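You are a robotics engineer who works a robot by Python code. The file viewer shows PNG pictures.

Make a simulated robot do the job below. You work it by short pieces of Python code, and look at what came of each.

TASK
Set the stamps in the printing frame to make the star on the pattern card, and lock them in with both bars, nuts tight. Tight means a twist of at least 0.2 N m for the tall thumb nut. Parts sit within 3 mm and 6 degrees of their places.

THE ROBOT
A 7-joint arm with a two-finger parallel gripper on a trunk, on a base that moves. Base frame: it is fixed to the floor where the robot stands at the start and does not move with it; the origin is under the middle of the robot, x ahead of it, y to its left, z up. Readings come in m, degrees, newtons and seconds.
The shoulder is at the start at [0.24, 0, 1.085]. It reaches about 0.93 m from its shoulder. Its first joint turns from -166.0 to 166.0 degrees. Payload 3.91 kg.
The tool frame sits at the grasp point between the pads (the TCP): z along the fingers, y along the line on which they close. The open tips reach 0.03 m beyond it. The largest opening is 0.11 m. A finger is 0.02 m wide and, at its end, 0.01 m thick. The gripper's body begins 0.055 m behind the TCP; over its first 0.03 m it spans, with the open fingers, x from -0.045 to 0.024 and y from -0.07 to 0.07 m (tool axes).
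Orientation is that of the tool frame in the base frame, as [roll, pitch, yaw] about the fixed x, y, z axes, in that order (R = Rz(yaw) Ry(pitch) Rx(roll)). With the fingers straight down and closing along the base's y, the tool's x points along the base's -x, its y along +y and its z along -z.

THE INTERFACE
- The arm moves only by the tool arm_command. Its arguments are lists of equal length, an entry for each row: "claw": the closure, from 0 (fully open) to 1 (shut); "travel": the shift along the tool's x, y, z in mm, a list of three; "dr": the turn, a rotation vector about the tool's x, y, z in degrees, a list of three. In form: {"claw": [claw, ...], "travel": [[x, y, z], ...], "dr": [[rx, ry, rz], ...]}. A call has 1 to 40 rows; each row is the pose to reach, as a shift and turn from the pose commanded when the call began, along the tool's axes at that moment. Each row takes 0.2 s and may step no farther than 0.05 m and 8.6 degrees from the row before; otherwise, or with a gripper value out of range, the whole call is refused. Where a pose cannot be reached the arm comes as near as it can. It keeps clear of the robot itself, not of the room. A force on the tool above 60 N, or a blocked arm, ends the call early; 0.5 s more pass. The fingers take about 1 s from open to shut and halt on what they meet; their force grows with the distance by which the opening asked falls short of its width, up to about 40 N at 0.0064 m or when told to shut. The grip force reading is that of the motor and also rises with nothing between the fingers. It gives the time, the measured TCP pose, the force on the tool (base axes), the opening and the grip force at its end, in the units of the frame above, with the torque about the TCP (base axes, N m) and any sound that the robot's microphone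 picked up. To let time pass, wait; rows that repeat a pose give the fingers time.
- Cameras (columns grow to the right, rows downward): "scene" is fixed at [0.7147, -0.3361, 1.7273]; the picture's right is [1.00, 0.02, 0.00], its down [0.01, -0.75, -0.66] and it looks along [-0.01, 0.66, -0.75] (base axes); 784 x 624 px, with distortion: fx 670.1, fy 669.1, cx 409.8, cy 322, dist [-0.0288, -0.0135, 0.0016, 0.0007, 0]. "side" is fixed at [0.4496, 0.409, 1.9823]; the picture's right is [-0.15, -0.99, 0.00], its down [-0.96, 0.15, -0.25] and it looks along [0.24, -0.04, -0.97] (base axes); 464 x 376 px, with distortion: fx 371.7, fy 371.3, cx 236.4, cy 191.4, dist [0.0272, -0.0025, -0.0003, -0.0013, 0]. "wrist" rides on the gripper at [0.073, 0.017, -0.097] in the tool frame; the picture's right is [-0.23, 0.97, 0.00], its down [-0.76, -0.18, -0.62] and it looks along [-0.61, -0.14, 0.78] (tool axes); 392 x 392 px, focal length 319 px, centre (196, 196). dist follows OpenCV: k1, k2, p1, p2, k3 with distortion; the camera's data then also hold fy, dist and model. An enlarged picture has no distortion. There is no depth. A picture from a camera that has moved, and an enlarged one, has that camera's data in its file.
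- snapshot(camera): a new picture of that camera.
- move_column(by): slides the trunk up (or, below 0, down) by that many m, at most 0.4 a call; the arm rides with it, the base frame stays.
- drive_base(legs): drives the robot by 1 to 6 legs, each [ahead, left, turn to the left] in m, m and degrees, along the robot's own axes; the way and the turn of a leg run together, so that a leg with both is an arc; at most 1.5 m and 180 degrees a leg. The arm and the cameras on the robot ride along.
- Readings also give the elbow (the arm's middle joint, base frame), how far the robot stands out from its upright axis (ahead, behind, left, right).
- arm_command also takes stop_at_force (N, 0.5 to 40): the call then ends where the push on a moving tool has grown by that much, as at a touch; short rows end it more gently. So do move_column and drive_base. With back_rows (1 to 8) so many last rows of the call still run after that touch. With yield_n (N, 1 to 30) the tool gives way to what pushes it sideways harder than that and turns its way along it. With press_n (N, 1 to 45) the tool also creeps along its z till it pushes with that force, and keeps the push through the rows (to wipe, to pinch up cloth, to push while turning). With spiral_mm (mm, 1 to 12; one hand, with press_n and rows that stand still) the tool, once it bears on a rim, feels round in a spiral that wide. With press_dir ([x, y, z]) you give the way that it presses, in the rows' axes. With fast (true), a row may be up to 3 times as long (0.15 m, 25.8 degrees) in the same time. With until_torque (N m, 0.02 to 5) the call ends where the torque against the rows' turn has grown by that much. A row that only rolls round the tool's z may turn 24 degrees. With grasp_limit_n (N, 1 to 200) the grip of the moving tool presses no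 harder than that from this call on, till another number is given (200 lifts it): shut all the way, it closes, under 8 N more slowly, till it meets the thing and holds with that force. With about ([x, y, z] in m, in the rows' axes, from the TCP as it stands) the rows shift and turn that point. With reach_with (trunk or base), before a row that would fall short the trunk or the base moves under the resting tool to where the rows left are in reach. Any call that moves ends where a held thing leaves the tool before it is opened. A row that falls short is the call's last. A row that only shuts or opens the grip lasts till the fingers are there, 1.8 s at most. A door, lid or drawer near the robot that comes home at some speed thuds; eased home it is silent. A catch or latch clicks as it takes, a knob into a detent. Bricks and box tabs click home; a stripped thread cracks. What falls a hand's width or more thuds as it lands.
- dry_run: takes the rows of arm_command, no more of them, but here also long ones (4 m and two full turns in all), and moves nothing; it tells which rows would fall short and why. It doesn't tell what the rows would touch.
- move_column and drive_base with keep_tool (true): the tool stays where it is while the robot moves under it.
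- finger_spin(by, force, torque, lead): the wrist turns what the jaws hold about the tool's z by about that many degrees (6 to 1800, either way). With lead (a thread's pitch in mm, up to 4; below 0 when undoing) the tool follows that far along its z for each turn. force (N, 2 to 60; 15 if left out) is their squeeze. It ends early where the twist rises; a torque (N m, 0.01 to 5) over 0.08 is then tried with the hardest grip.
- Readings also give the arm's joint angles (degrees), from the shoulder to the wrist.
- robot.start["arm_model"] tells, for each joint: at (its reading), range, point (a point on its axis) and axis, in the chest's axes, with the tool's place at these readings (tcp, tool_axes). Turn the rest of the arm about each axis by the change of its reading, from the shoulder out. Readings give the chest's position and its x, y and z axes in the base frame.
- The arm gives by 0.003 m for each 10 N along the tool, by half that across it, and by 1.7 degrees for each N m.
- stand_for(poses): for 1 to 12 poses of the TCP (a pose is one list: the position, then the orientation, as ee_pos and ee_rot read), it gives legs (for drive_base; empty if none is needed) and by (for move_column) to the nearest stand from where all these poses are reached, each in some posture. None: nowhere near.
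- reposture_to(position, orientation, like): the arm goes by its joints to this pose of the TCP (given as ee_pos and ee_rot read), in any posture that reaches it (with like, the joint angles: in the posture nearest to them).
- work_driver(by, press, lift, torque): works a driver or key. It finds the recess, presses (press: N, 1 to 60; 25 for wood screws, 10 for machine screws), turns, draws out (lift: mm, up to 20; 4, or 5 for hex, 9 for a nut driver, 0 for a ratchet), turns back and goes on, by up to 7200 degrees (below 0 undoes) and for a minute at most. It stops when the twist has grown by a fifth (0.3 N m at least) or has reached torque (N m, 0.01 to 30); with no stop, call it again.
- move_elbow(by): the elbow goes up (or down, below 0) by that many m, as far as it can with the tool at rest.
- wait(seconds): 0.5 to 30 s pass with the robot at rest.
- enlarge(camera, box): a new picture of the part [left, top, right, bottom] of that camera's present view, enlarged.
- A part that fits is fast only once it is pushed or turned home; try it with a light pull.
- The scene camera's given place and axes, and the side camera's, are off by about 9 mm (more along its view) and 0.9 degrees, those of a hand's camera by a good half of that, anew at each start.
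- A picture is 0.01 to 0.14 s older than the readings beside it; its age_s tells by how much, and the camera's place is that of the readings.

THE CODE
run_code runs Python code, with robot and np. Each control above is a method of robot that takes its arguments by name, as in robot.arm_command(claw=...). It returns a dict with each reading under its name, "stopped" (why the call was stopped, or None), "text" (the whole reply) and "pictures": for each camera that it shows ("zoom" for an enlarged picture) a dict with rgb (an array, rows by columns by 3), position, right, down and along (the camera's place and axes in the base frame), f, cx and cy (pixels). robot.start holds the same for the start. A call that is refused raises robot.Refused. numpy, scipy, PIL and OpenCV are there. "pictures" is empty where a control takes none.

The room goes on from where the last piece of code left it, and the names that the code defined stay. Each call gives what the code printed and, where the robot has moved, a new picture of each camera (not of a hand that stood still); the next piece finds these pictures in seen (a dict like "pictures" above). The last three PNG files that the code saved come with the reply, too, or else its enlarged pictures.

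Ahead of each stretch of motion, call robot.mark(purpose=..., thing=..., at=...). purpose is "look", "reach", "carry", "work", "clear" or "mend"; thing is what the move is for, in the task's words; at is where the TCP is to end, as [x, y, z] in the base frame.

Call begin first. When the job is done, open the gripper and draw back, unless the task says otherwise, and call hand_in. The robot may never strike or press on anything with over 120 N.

Request:
begin()

```text
The code runs in /workdir/runs/start0.
clock: 0.0
ee_pos: [0.4164, 0.3288, 1.1456]
ee_rot: [180.0, 0.0, -179.9]
ft_force: [-1.1, -0.2, 1.2]
wrist_torque: [0.03, -0.01, -0.01]
finger_gap: 0.11
grip_force: 0.0
joint angles: [1.5, 111.7, -60.9, 112.6, -57.6, 105.9, -58.5]
elbow: [0.5682, 0.021, 1.2332]
trunk travel left (down, up): [-0.6, 0.082]
robot x, y, heading: [-0.0008, 0.0024, 0.1]
stands out: [0.645, 0.34, 0.399, 0.34]
chest position: [0.1402, -0.0005, 1.0851]
chest axes: [[1.0, 0.0, 0.0], [0.0, 1.0, 0.0], [0.0, 0.0, 1.0]]
at 0 s; pictures: scene, wrist, side
```

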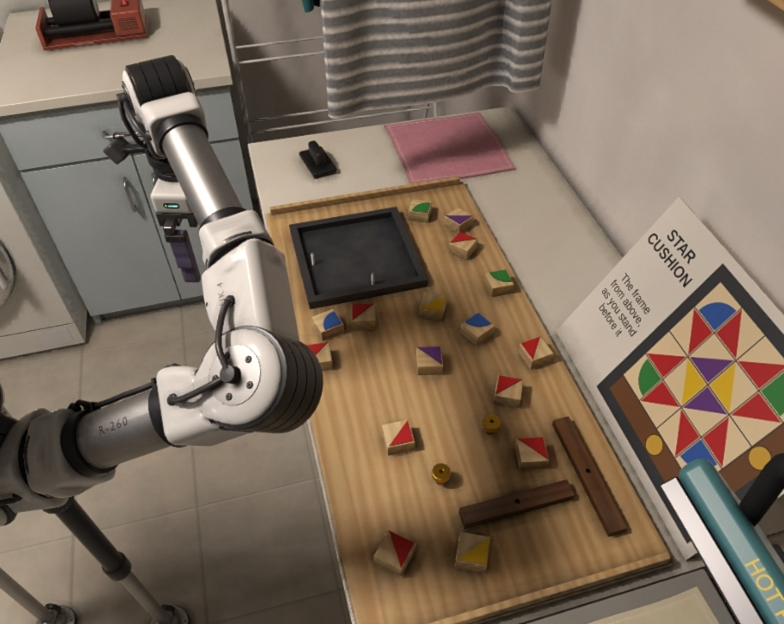

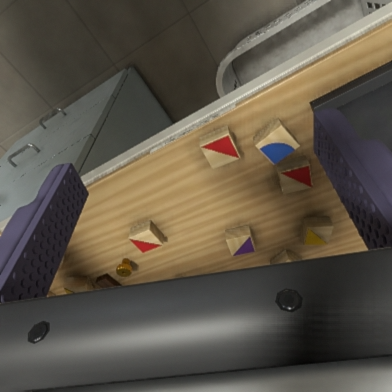

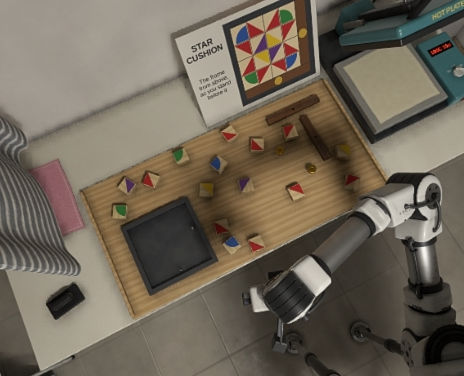

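```python
import json
print(robot.start.keys())
for k,v in robot.start.items():
    if k!='pictures': print(k,v)
for c,p in robot.start['pictures'].items():
    print(c,{k:v for k,v in p.items() if k!='rgb'})
from PIL import Image
def save(p,n): Image.fromarray(np.asarray(p['rgb']).astype(np.uint8)).save(n)
z=robot.enlarge(camera='side',box=[215,0,325,110]); print(z['text']); save(z['pictures']['zoom'],'a.png')
z=robot.enlarge(camera='scene',box=[560,190,784,500]); save(z['pictures']['zoom'],'b.png')
z=robot.enlarge(camera='scene',box=[280,190,440,350]); save(z['pictures']['zoom'],'c.png')
print({k:v for k,v in z['pictures']['zoom'].items() if k!='rgb'}, z['pictures']['zoom']['rgb'].shape)
```

```text
dict_keys(['stopped', 'text', 'clock', 'ee_pos', 'ee_rot', 'ft_force', 'wrist_torque', 'finger_gap', 'grip_force', 'joint angles', 'elbow', 'trunk travel left (down, up)', 'robot x, y, heading', 'stands out', 'chest position', 'chest axes', 'pictures', 'arm_model'])
stopped None
text clock: 0.0
ee_pos: [0.4164, 0.3288, 1.1456]
ee_rot: [180.0, 0.0, -179.9]
ft_force: [-1.1, -0.2, 1.2]
wrist_torque: [0.03, -0.01, -0.01]
finger_gap: 0.11
grip_force: 0.0
joint angles: [1.5, 111.7, -60.9, 112.6, -57.6, 105.9, -58.5]
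elbow: [0.5682, 0.021, 1.2332]
trunk travel left (down, up): [-0.6, 0.082]
robot x, y, heading: [-0.0008, 0.0024, 0.1]
stands out: [0.645, 0.34, 0.399, 0.34]
chest position: [0.1402, -0.0005, 1.0851]
chest axes: [[1.0, 0.0, 0.0], [0.0, 1.0, 0.0], [0.0, 0.0, 1.0]]
clock 0.0
ee_pos [0.4164, 0.3288, 1.1456]
ee_rot [180.0, 0.0, -179.9]
ft_force [-1.1, -0.2, 1.2]
wrist_torque [0.03, -0.01, -0.01]
finger_gap 0.11
grip_force 0.0
joint angles [1.5, 111.7, -60.9, 112.6, -57.6, 105.9, -58.5]
elbow [0.5682, 0.021, 1.2332]
trunk travel left (down, up) [-0.6, 0.082]
robot x, y, heading [-0.0008, 0.0024, 0.1]
stands out [0.645, 0.34, 0.399, 0.34]
chest position [0.1402, -0.0005, 1.0851]
chest axes [[1.0, 0.0, 0.0], [0.0, 1.0, 0.0], [0.0, 0.0, 1.0]]
arm_model {'at': [1.46, 111.75, -60.88, 112.6, -57.57, 105.92, -58.51], 'range': [[-164.0, 164.0], [-66.0, 124.0], [-147.0, 147.0], [2.0, 147.0], [-164.0, 164.0], [-115.0, 115.0], [-172.0, 172.0]], 'point': [[0.1, 0.0, 0.1], [0.1, 0.0, 0.0], [0.2003, -0.0026, 0.04], [0.4287, 0.0224, 0.1493], [0.3989, 0.128, 0.1992], [0.2759, 0.3286, 0.2665], [0.2758, 0.3287, 0.1965]], 'axis': [[0.0, 0.0, -1.0], [-0.0255, -0.9997, 0.0], [0.9285, -0.0237, 0.3705], [-0.336, -0.4782, 0.8114], [-0.5026, 0.8196, 0.2749], [-0.8525, -0.5227, -0.0002], [-0.0001, 0.0006, -1.0]], 'slides': [False, False, False, False, False, False, False], 'tcp': [0.2758, 0.3288, 0.0615], 'tool_axes': [[-1.0, -0.0004, 0.0001], [-0.0004, 1.0, 0.0006], [-0.0001, 0.0006, -1.0]]}
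scene {'position': array([ 0.7147, -0.3361,  1.7273]), 'right': array([0.9998, 0.0178, 0.    ]), 'down': array([ 0.0133, -0.7491, -0.6623]), 'along': array([-0.0118,  0.6622, -0.7493]), 'f': 670.1, 'cx': 409.8, 'cy': 322.0, 'fy': 669.1, 'dist': array([-0.0288, -0.0135,  0.0016,  0.0007,  0.    ]), 'model': 'radial', 'age_s': 0.126}
wrist {'position': array([0.3443, 0.3457, 1.2434]), 'right': array([0.2257, 0.9741, 0.001 ]), 'down': array([ 0.7614, -0.1771,  0.6237]), 'along': array([ 0.6078, -0.1401, -0.7816]), 'f': 319.2, 'cx': 196.0, 'cy': 196.0, 'age_s': 0.109}
side {'position': array([0.4496, 0.409 , 1.9823]), 'right': array([-0.152 , -0.9884,  0.    ]), 'down': array([-0.9582,  0.1473, -0.2454]), 'along': array([ 0.2426, -0.0373, -0.9694]), 'f': 371.7, 'cx': 236.4, 'cy': 191.4, 'fy': 371.3, 'dist': array([ 0.0272, -0.0025, -0.0003, -0.0013,  0.    ]), 'model': 'radial', 'age_s': 0.119}
3.49 times; it has an f, cx and cy of its own
{'position': array([ 0.7147, -0.3361,  1.7273]), 'right': array([0.9998, 0.0178, 0.    ]), 'down': array([ 0.0133, -0.7491, -0.6623]), 'along': array([-0.0118,  0.6622, -0.7493]), 'f': 2625.8, 'cx': 587.8, 'cy': 519.8, 'age_s': 0.126} (630, 784, 3)
at 0 s; pictures: a.png, b.png, c.png
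```

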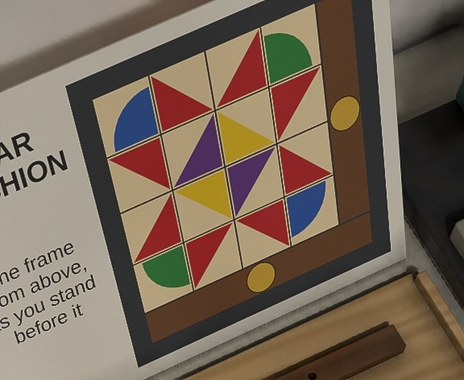

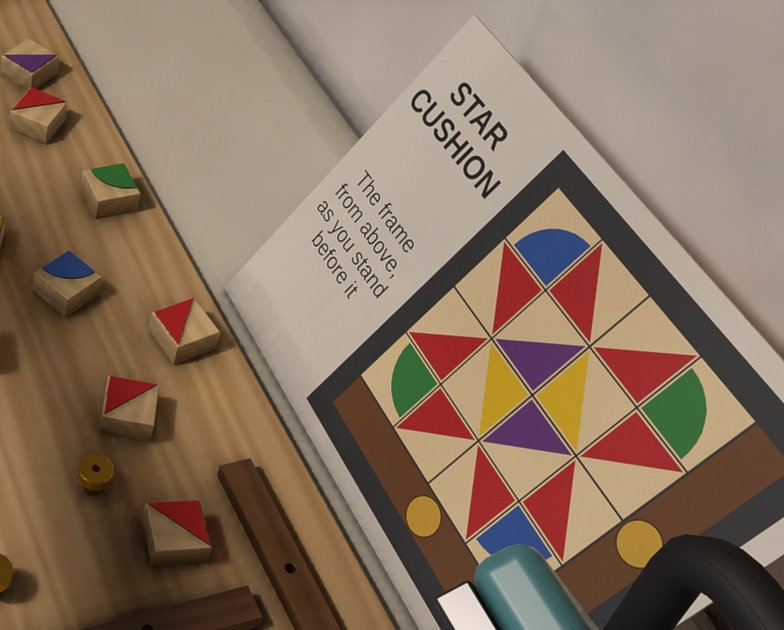

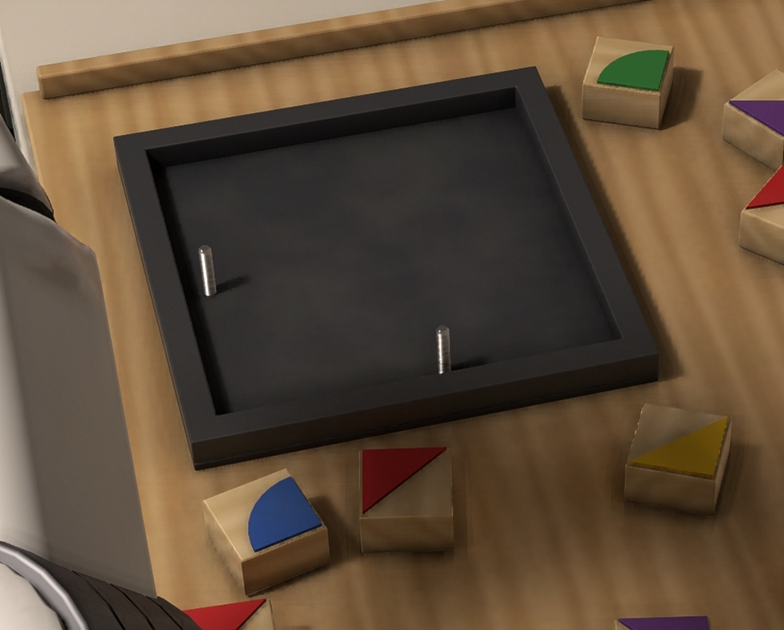

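```python
import pickle, cv2
Z={}
def zoom(name,cam,box):
    z=robot.enlarge(camera=cam,box=box)['pictures']['zoom']; Z[name]=z; save(z,name+'.png'); print(name,z['rgb'].shape,z['f'],z['cx'],z['cy']); return z
zoom('s_frame','side',[110,185,230,305])
zoom('s_all','side',[70,70,400,330])
zoom('c_low','scene',[360,390,660,610])
```

```text
s_frame (380, 464, 3) 1178.9 441.5 20.3
s_all (380, 464, 3) 525.2 233.4 177.9
c_low (630, 784, 3) 1737.5 129.8 -150.4
at 0 s; pictures: s_frame.png, s_all.png, c_low.png
```

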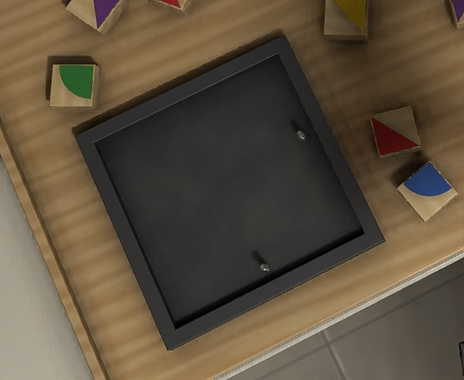

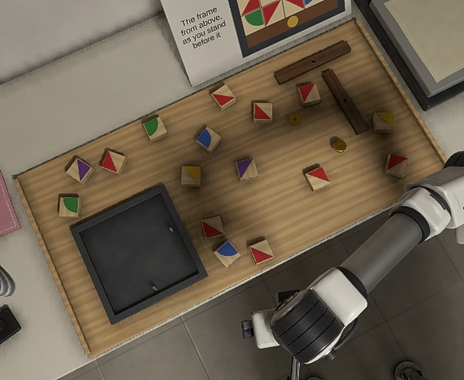

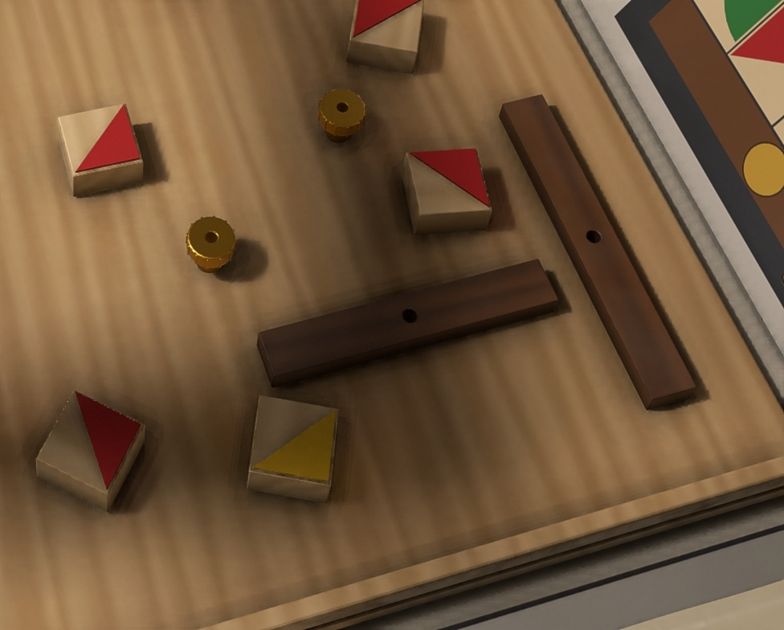

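```python
def mosaic(cam,box,scale=6,tile=None):
    base=robot.snapshot(camera=cam)['pictures'][cam]
    H,W=base['rgb'].shape[:2]
    tw,th=W/scale,H/scale
    f=base['f']*scale
    x0,y0,x1,y1=box
    cx=(base['cx']-x0)*scale; cy=(base['cy']-y0)*scale
    out=np.zeros((int((y1-y0)*scale),int((x1-x0)*scale),3),np.uint8)
    ys=np.arange(y0,y1,th*0.85); xs=np.arange(x0,x1,tw*0.85)
    for y in ys:
        for x in xs:
            xa=min(x,W-tw); ya=min(y,H-th)
            z=robot.enlarge(camera=cam,box=[int(xa),int(ya),int(xa+tw),int(ya+th)])['pictures']['zoom']
            s=f/z['f']
            M=np.array([[s,0,cx-s*z['cx']],[0,s,cy-s*z['cy']]])
            im=np.asarray(z['rgb']).astype(np.uint8)
            w=cv2.warpAffine(im,M,(out.shape[1],out.shape[0]),flags=cv2.INTER_CUBIC)
            m=cv2.warpAffine(np.ones(im.shape[:2],np.uint8),M,(out.shape[1],out.shape[0]),flags=cv2.INTER_NEAREST)
            m=cv2.erode(m,np.ones((5,5),np.uint8))
            out[m>0]=w[m>0]
    return dict(rgb=out,position=np.array(z['position']),right=np.array(z['right']),down=np.array(z['down']),along=np.array(z['along']),f=f,cx=cx,cy=cy)
import time
t=time.time()
MS=mosaic('scene',[250,170,690,624]); print(time.time()-t)
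MD=mosaic('side',[70,70,400,330]); print(time.time()-t)
save(MS,'MS.png'); save(MD,'MD.png')
pickle.dump((MS,MD),open('mos0.pkl','wb'))
print(robot.wait.__doc__)
```

```text
28.42756485939026
46.03390383720398
None
at 0 s; pictures: MD.png
```

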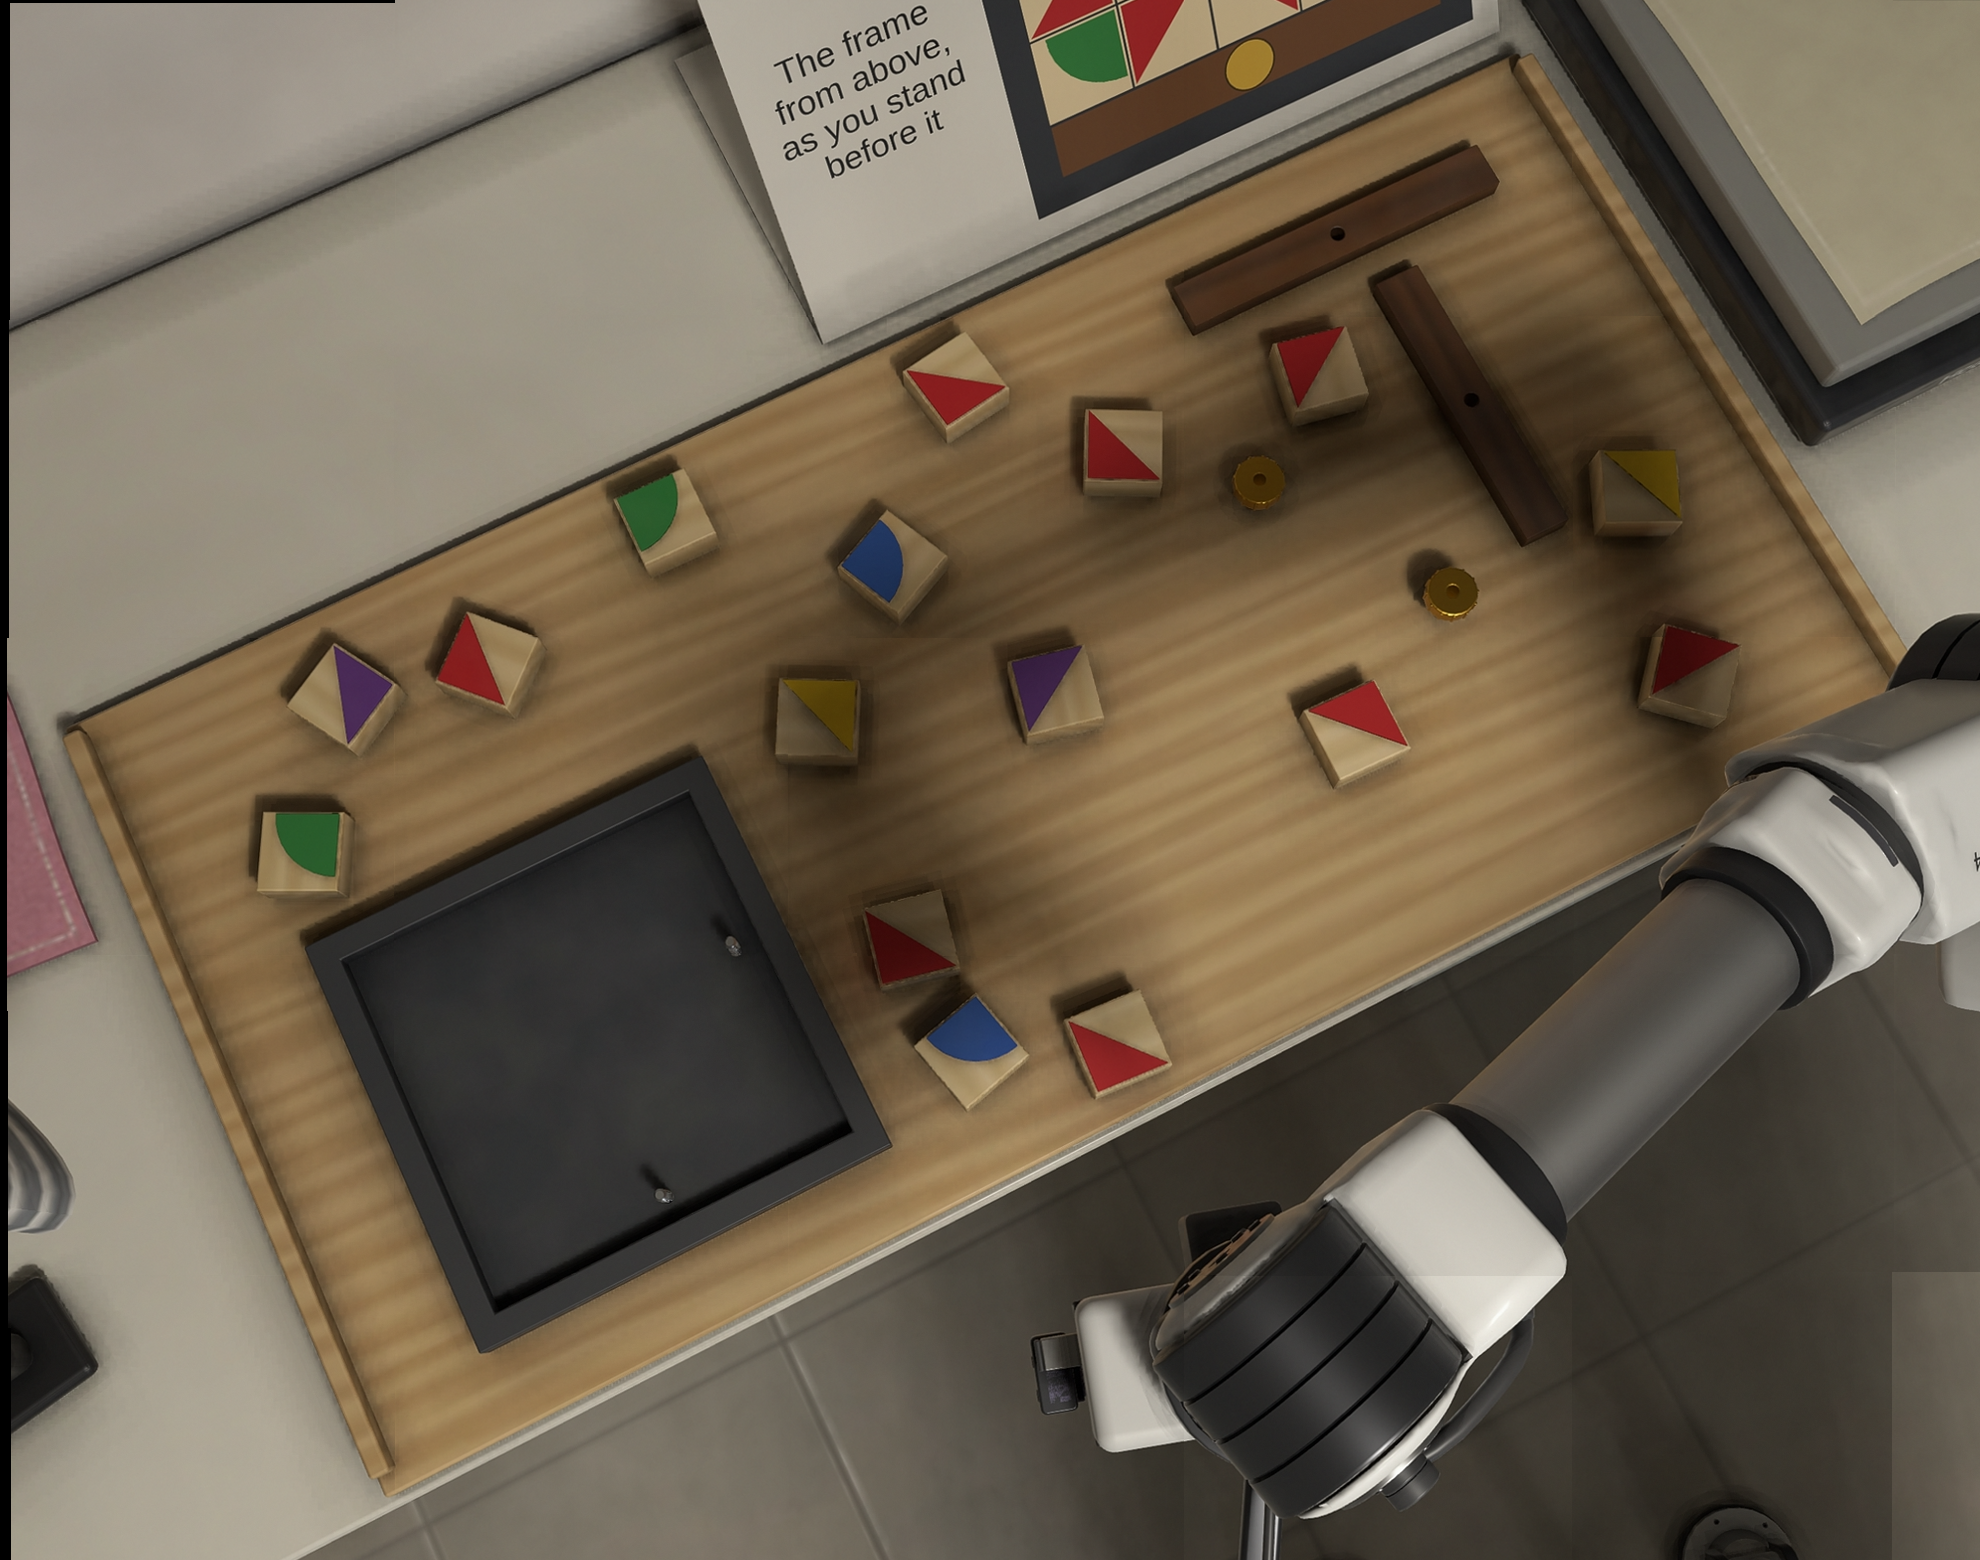

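View /workdir/runs/start0/MS.png

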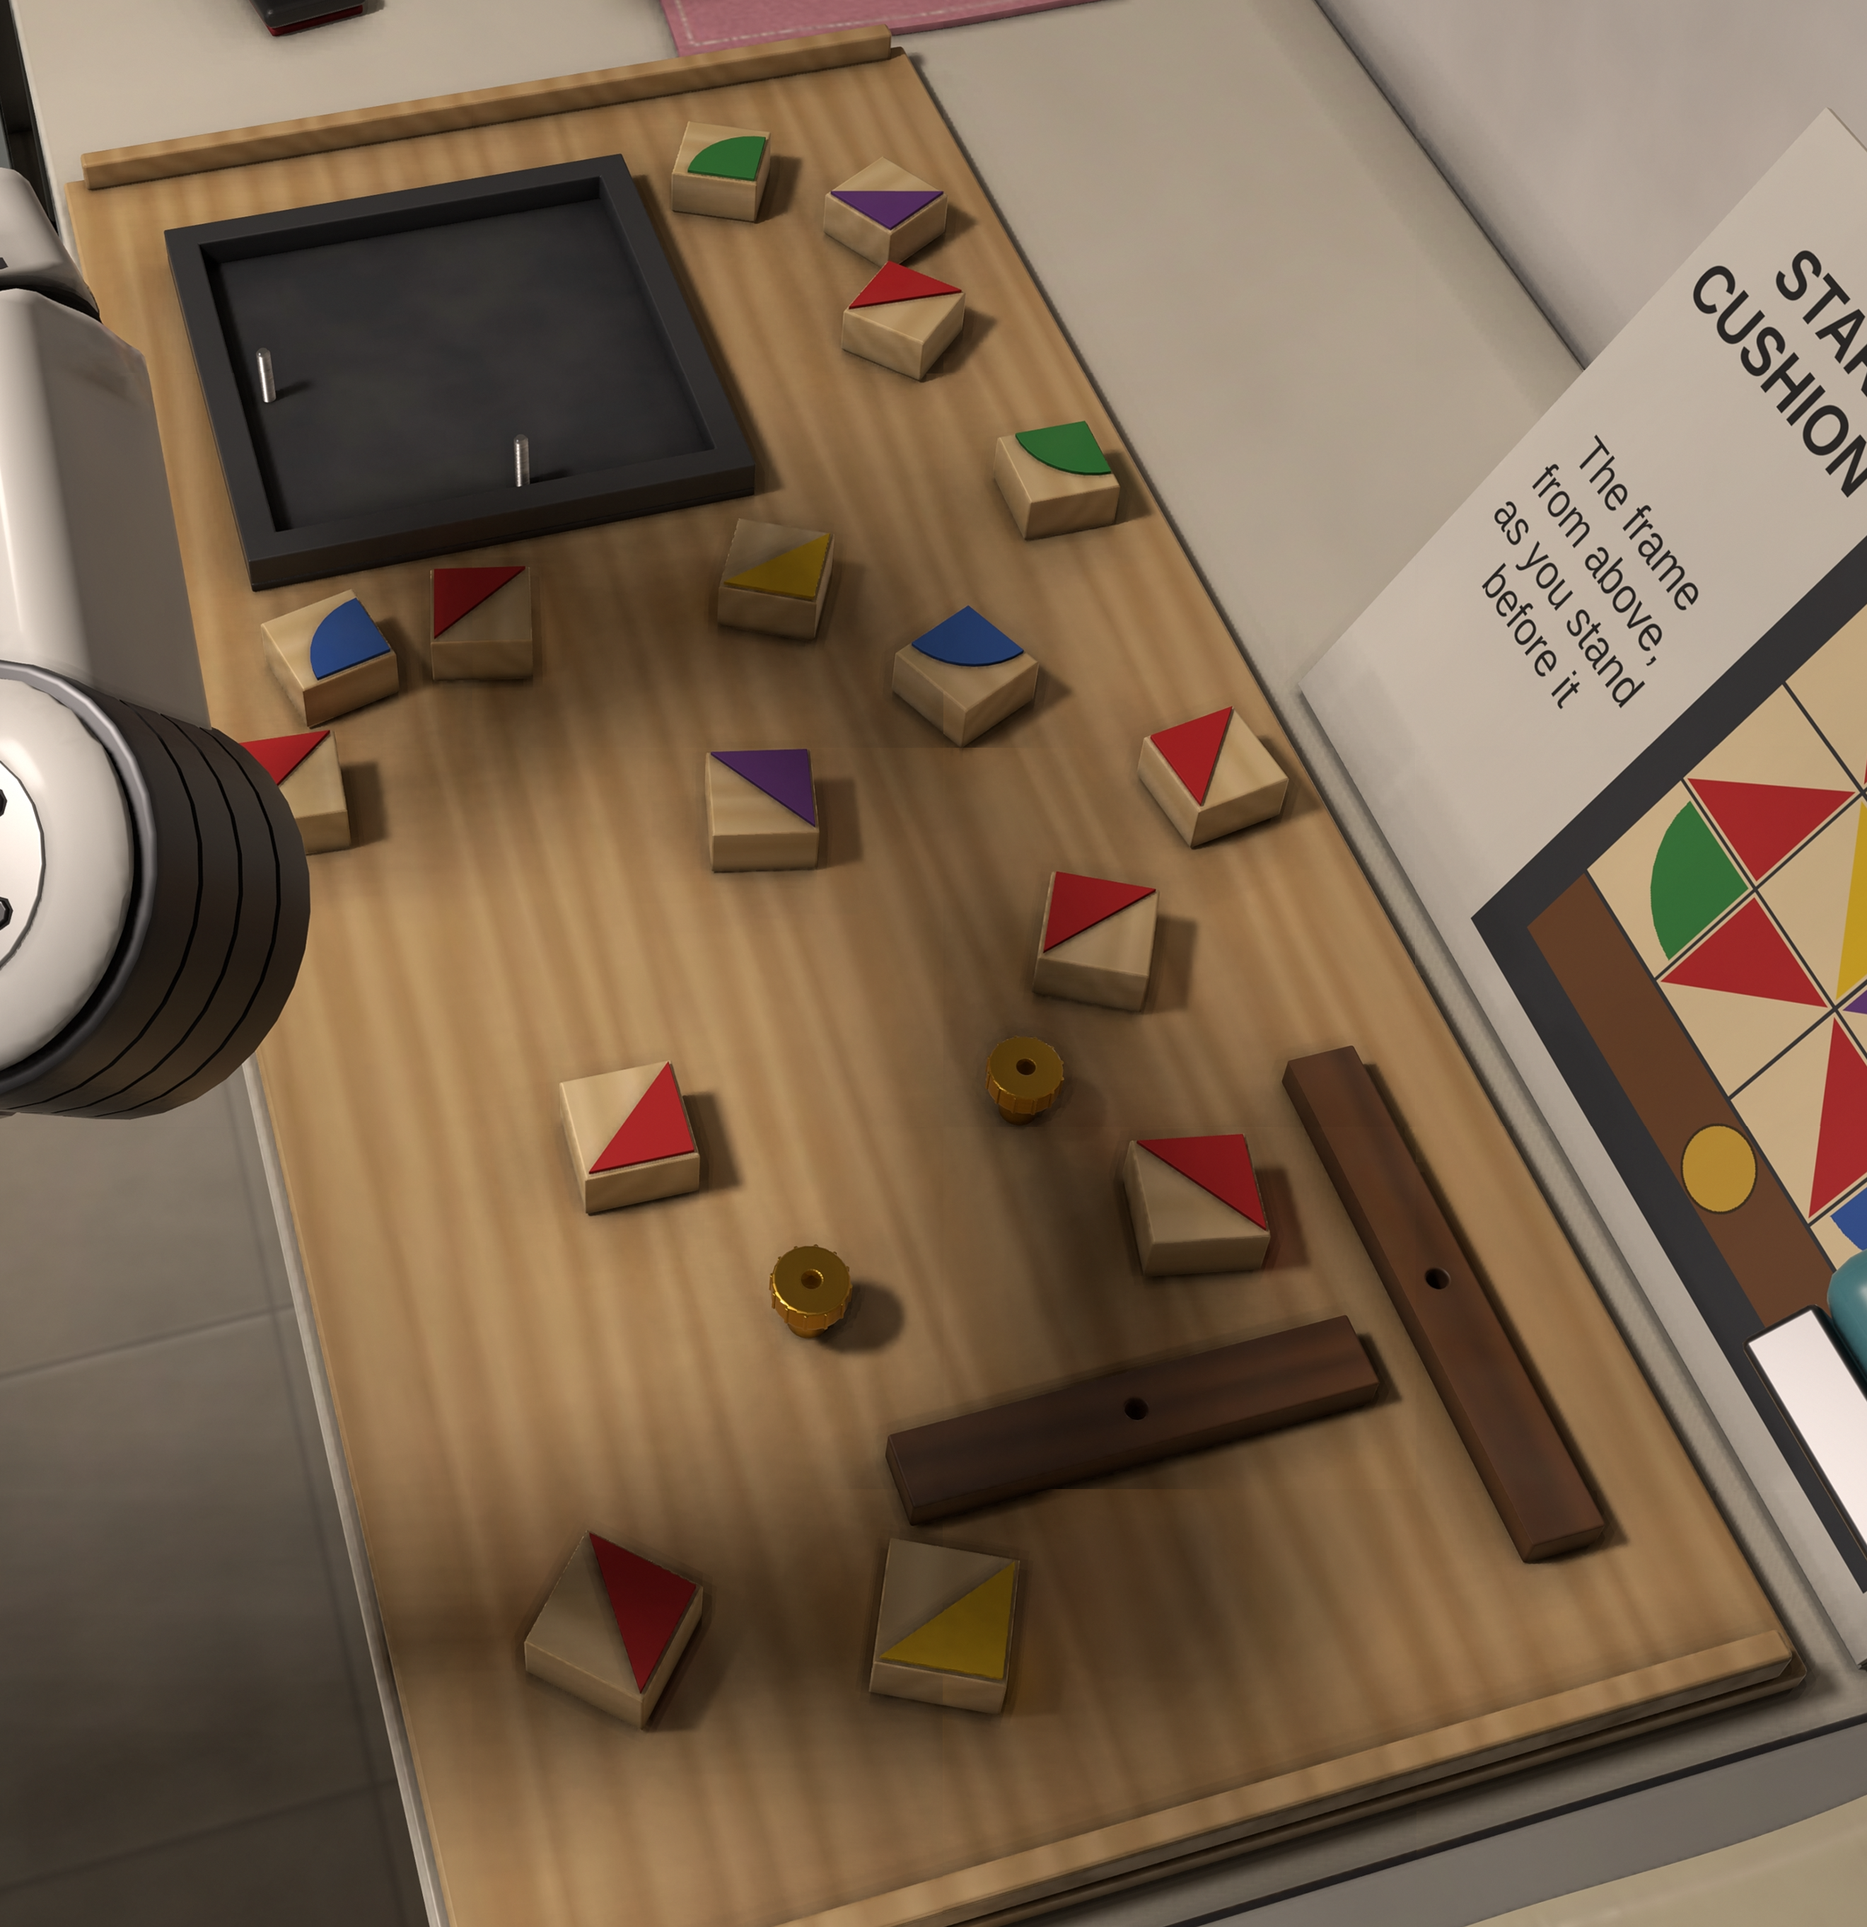

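```python
t=time.time()
MW0=mosaic('wrist',[0,0,392,392],scale=4); print(time.time()-t)
save(MW0,'MW0.png')
z=robot.snapshot(camera='wrist'); print(z.keys(), z['text'])
print({k:v for k,v in z['pictures']['wrist'].items() if k!='rgb'})
```

```text
13.224614143371582
dict_keys(['stopped', 'text', 'taken', 'pictures']) taken
{'position': array([0.3443, 0.3457, 1.2434]), 'right': array([0.2257, 0.9741, 0.001 ]), 'down': array([ 0.7614, -0.1771,  0.6237]), 'along': array([ 0.6078, -0.1401, -0.7816]), 'f': 319.2, 'cx': 196.0, 'cy': 196.0, 'age_s': 0.109}
at 0 s; pictures: MW0.png
```

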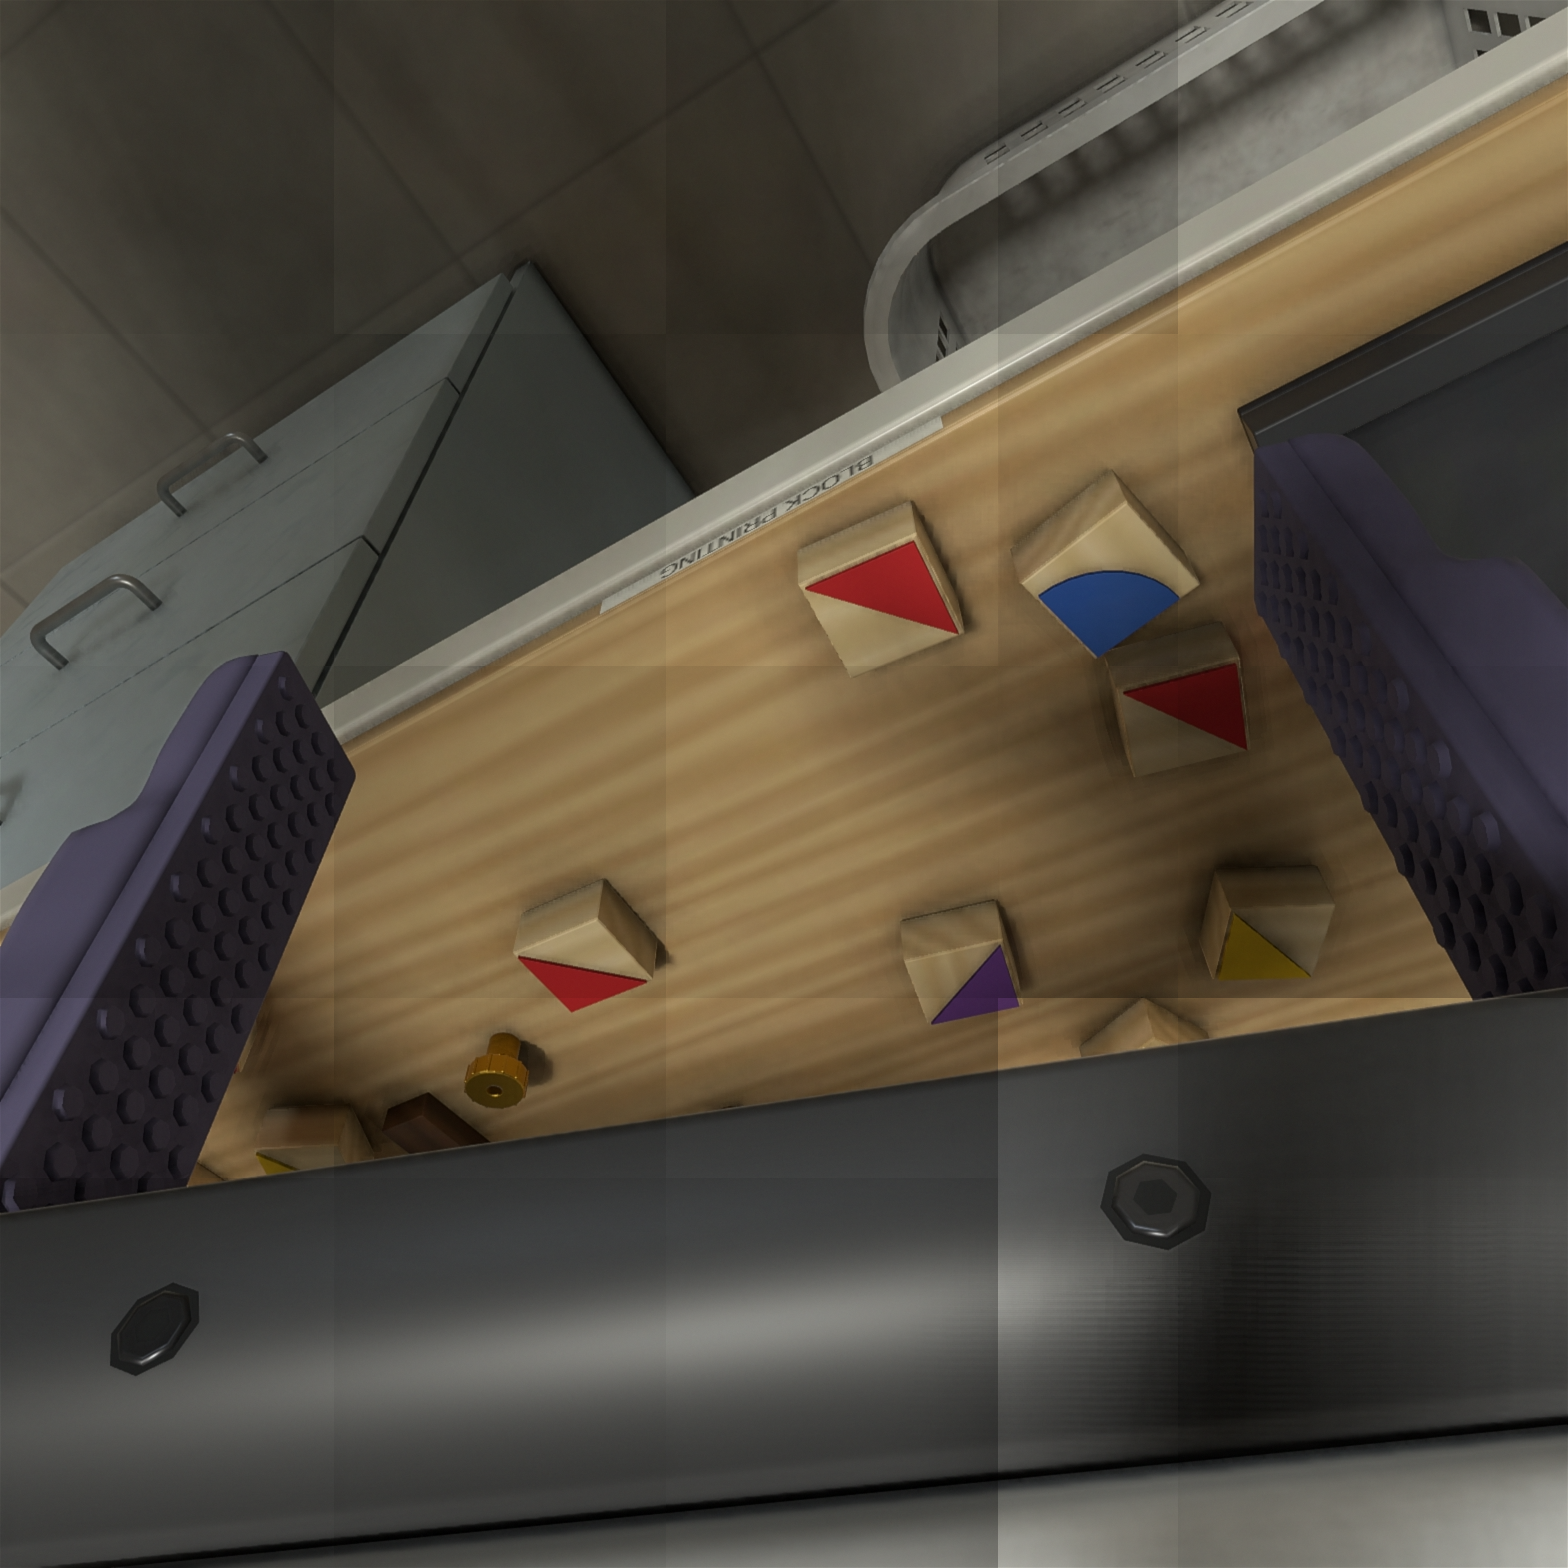

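```python
from scipy.spatial.transform import Rotation as Rot
from scipy.optimize import least_squares
from scipy import ndimage as ndi
k=2640/1900
# order: right-angle corner, end A, end B
D=dict(G1=[(339,814),(276,813),(335,877)],P1=[(391,686),(347,743),(335,646)],R1=[(438,675),(503,704),(469,614)],
G2=[(617,499),(644,550),(676,475)],B1=[(840,565),(890,602),(881,520)],Y1=[(856,680),(852,750),(784,680)],
P2=[(1010,662),(1029,729),(1081,647)],R2=[(948,425),(907,371),(1005,387)],R3=[(1087,478),(1089,413),(1158,479)],
R4=[(1277,342),(1299,405),(1343,328)],R5=[(1374,682),(1309,711),(1407,745)],Y2=[(1675,451),(1605,451),(1679,515)],
R6=[(1665,626),(1653,693),(1738,646)],R7=[(882,985),(866,912),(956,966)],B2=[(977,996),(927,1043),(1017,1046)],R8=[(1099,1091),(1069,1021),(1168,1062)])
S=dict(G1=[(769,183),(778,139),(700,176)],P1=[(905,232),(846,195),(960,196)],R1=[(905,266),(863,313),(978,296)],
G2=[(1104,429),(1033,441),(1130,482)],B1=[(985,617),(928,656),(1041,662)],Y1=[(829,608),(737,597),(844,543)],
P2=[(821,762),(723,766),(829,840)],R2=[(1171,747),(1253,719),(1222,817)],R3=[(1075,887),(1176,905),(1062,966)],
R4=[(1265,1154),(1157,1161),(1288,1249)],R5=[(706,1170),(681,1081),(600,1192)],Y2=[(1021,1707),(1033,1588),(896,1686)],
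R6=[(708,1613),(600,1559),(652,1719)],R7=[(441,578),(534,576),(442,648)],B2=[(395,662),(363,609),(323,690)])
S={n:[(x*k,y*k) for x,y in v] for n,v in S.items()}
Wp=dict(R8=[(914,542),(957,632),(806,588)],B2=[(1098,657),(1178,597),(1040,596)],R7=[(1236,662),(1246,749),(1125,691)],R5=[(573,1011),(647,981),(520,957)],P2=[(1019,1005),(1001,946),(933,1023)],Y1=[(1219,979),(1235,916),(1310,975)])
def camR(c):
    R=np.array([c['right'],c['down'],c['along']],float).T
    u,s,vt=np.linalg.svd(R); return u@vt
def proj(c,P):
    q=(np.asarray(P,float)-c['position'])@camR(c)
    return np.stack([c['cx']+c['f']*q[...,0]/q[...,2],c['cy']+c['f']*q[...,1]/q[...,2]],-1)
def ray(c,uv):
    uv=np.asarray(uv,float)
    d=np.stack([(uv[...,0]-c['cx'])/c['f'],(uv[...,1]-c['cy'])/c['f'],np.ones(uv.shape[:-1])],-1)@camR(c).T
    return d/np.linalg.norm(d,axis=-1,keepdims=True)
def onz(c,uv,z):
    d=ray(c,uv); t=(z-c['position'][2])/d[...,2]; return c['position']+d*t[...,None]
def tri(obs):
    A=np.zeros((3,3));b=np.zeros(3)
    for c,uv in obs:
        d=ray(c,uv);M=np.eye(3)-np.outer(d,d);A+=M;b+=M@c['position']
    return np.linalg.solve(A,b)
def adj(c,p):
    R=Rot.from_rotvec(p[3:6]).as_matrix()@camR(c)
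    o=dict(c); o.update(position=np.array(c['position'])+p[:3],right=R[:,0],down=R[:,1],along=R[:,2]); return o
np.set_printoptions(precision=4,suppress=True,linewidth=160)
for n in S: print(n,tri([(MS,S[n][0]),(MD,D[n][0])]), tri([(MW0,Wp[n][0]),(MD,D[n][0])]) if n in Wp else '')
names=list(D)
def model(n,x,y,a,z,L,Lq,h):
    # a: direction from centre to the coloured corner
    l=Lq if n[0] in 'GB' else L
    e=np.array([np.cos(a),np.sin(a)]); c=np.array([x,y])+e*L/2*2**.5
    u=np.array([np.cos(a+h*3*np.pi/4),np.sin(a+h*3*np.pi/4)]); v=np.array([np.cos(a-h*3*np.pi/4),np.sin(a-h*3*np.pi/4)])
    return np.array([[*c,z],[*(c+l*u),z],[*(c+l*v),z]])
x0=[];hand={}
for n in names:
    P=onz(MD,D[n],0.92); c=(P[1]+P[2])/2; e=P[0]-c; a=np.arctan2(e[1],e[0]); x0+=[c[0],c[1],a]
    hand[n]=1 if np.cross(P[1]-P[0],P[2]-P[0])[2]>0 else -1
def res(p):
    cs=[adj(MS,p[0:6]),adj(MD,p[6:12]),adj(MW0,p[12:18])]
    z,L,Lq=p[18:21]; r=[]
    for i,n in enumerate(names):
        M=model(n,*p[21+3*i:24+3*i],z,L,Lq,hand[n])
        for c,O in zip(cs,[S,D,Wp]):
            if n in O: r.append((proj(c,M)-np.array(O[n])).ravel()/1.2)
    r.append(p[0:3]/.006);r.append(p[3:6]/.01);r.append(p[6:9]/.006);r.append(p[9:12]/.01);r.append(p[12:15]/.003);r.append(p[15:18]/.005)
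    return np.concatenate(r)
sol=least_squares(res,np.r_[np.zeros(18),0.92,.033,.029,x0],x_scale='jac')
p=sol.x; print(np.sqrt(np.mean(sol.fun**2))); print(p[:18].reshape(3,6),p[18:21])
cS,cD,cW=adj(MS,p[0:6]),adj(MD,p[6:12]),adj(MW0,p[12:18])
for i,n in enumerate(names): print(n,p[21+3*i:23+3*i],np.degrees(p[23+3*i]).round(1))
pts=dict(o_fl=((306,946),(632,157)),o_fr=((703,757),(767,472)),o_nr=((891,1143),(253,571)),o_nl=((479,1352),(168,235)),
i_fl=((342,960),(610,180)),i_fr=((692,791),(727,456)),i_nr=((853,1131),(280,540)),i_nl=((495,1312),(204,248)),
studN=((663,1196),(268,358)),studR=((733,946),(530,446)),nut1=((1259,479),(1043,1085)),nut2=((1452,591),(826,1301)),h1=((1338,234),(1462,1300)),h2=((1471,400),(1156,1432)))
T={n:tri([(cD,a),(cS,np.array(b)*k)]) for n,(a,b) in pts.items()}
for n in T: print(n,T[n],proj(cD,T[n])-pts[n][0])
for a,b in [('i_fl','i_fr'),('i_fr','i_nr'),('i_nr','i_nl'),('i_nl','i_fl'),('o_fl','o_fr'),('o_fr','o_nr')]:
    d=T[b]-T[a];print(a,b,np.linalg.norm(d),np.degrees(np.arctan2(d[1],d[0])))
```

```text
G1 [0.7322 0.7026 0.8794] 
P1 [0.7943 0.6708 0.8788] 
R1 [0.7945 0.6456 0.8811] 
G2 [0.8754 0.5444 0.8803] 
B1 [0.8201 0.4338 0.8837] 
Y1 [0.7577 0.4342 0.8868] [0.7604 0.433  0.8866]
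P2 [0.7542 0.355  0.8879] [0.7577 0.353  0.8866]
R2 [0.8872 0.3673 0.8852] 
R3 [0.8464 0.2999 0.8861] 
R4 [0.9039 0.1882 0.8881] 
R5 [0.714  0.1746 0.8931] [0.7175 0.1723 0.8891]
Y2 [ 0.8101 -0.004   0.8941] 
R6 [0.7184 0.0223 0.8946] 
R7 [0.6027 0.4431 0.8907] [0.6043 0.4415 0.8868]
B2 [0.5893 0.3976 0.8922] [0.5914 0.3965 0.8882]
0.8091567375243496
[[ 0.0004 -0.0062  0.0014  0.0063 -0.0113  0.0148]
 [ 0.0009  0.0017 -0.0072 -0.0052  0.0014 -0.0052]
 [-0.0003  0.0011  0.0015 -0.0021 -0.0048 -0.0011]] [0.8974 0.0363 0.0311]
G1 [0.7108 0.7105] -52.7
P1 [0.787 0.684] -88.5
R1 [0.7938 0.6104] 104.0
G2 [0.8558 0.5127] 60.9
B1 [0.8139 0.4016] 87.8
Y1 [0.739 0.45 ] -54.4
P2 [0.7344 0.3308] 49.9
R2 [0.9067 0.3548] 161.3
R3 [0.8572 0.275 ] 124.3
R4 [0.884  0.1661] 51.4
R5 [0.6908 0.185 ] -29.3
Y2 [0.7946 0.0156] -53.0
R6 [0.694  0.0115] 20.0
R7 [0.6207 0.4214] 139.9
B2 [0.5628 0.4002] -13.7
R8 [0.5557 0.3295] 148.3
o_fl [0.6639 0.713  0.8917] [0.2347 0.5402]
o_fr [0.7285 0.51   0.8914] [-0.1536 -0.3633]
o_nr [0.5254 0.4448 0.8918] [0.2976 0.6033]
o_nl [0.4603 0.649  0.8911] [0.4094 0.8938]
i_fl [0.6546 0.6964 0.8912] [0.1275 0.2929]
i_fr [0.7118 0.5175 0.8926] [-0.1572 -0.3678]
i_nr [0.5339 0.462  0.8921] [0.2037 0.4188]
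i_nl [0.4774 0.6397 0.892 ] [0.0854 0.1866]
studN [0.5178 0.5538 0.906 ] [-0.4882 -1.0454]
studR [0.6305 0.5065 0.9051] [-0.9342 -2.0851]
nut1 [0.8271 0.2097 0.8991] [0.1847 0.4646]
nut2 [0.753  0.1244 0.8991] [-0.0267 -0.0581]
h1 [0.9616 0.14   0.8865] [0.0293 0.0914]
h2 [0.8579 0.0894 0.8861] [-0.0442 -0.1128]
i_fl i_fr 0.18788897229364215 -72.26653831337461
i_fr i_nr 0.1862972702074863 -162.6636386407354
i_nr i_nl 0.18652639397318788 107.63476906853082
i_nl i_fl 0.18597238843537264 17.75401748625481
o_fl o_fr 0.2130016277179749 -72.3646727117331
o_fr o_nr 0.21326198309140124 -162.19249602293073
at 0 s; pictures: none, as the robot has not moved
```

```python
def crop(c,box,name,s=2,gamma=1.0,lines=None,grid=True,pts=None):
    x0,y0,x1,y1=[int(v) for v in box]
    im=np.asarray(c['rgb']).astype(np.uint8)
    M=np.array([[s,0,-x0*s+(s-1)/2],[0,s,-y0*s+(s-1)/2]],float)
    o=cv2.warpAffine(im,M,(int((x1-x0)*s),int((y1-y0)*s)),flags=cv2.INTER_CUBIC)
    o=(255*(o/255.)**gamma).astype(np.uint8).copy()
    tf=lambda q: tuple(np.round((M@np.r_[q,1])*16).astype(int).tolist())
    if lines is not None:
        for a,b in lines: cv2.line(o,tf(proj(c,a)),tf(proj(c,b)),(0,255,255),1,cv2.LINE_AA,4)
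    if pts is not None:
        for a in pts: cv2.circle(o,tf(proj(c,a)),40,(255,0,255),1,cv2.LINE_AA,4)
    if grid:
        st=50 if (x1-x0)>250 else 20
        for x in range((x0//st+1)*st,x1,st):
            cv2.line(o,(int((x-x0)*s),0),(int((x-x0)*s),8),(255,255,0),1); cv2.putText(o,str(x),(int((x-x0)*s)-14,20),0,.35,(255,255,0),1)
        for y in range((y0//st+1)*st,y1,st):
            cv2.line(o,(0,int((y-y0)*s)),(8,int((y-y0)*s)),(255,255,0),1); cv2.putText(o,str(y),(10,int((y-y0)*s)+4),0,.35,(255,255,0),1)
    if name: Image.fromarray(o).save(name)
    return o
crop(cS,[200,190,1100,870],'a.png',2,.6)
crop(cS,[1050,1430,1850,2200],'b.png',2,.7)
crop(cS,[1780,1440,2320,2250],'c.png',2,.7);
```

```text
at 0 s; pictures: a.png, b.png, c.png
```

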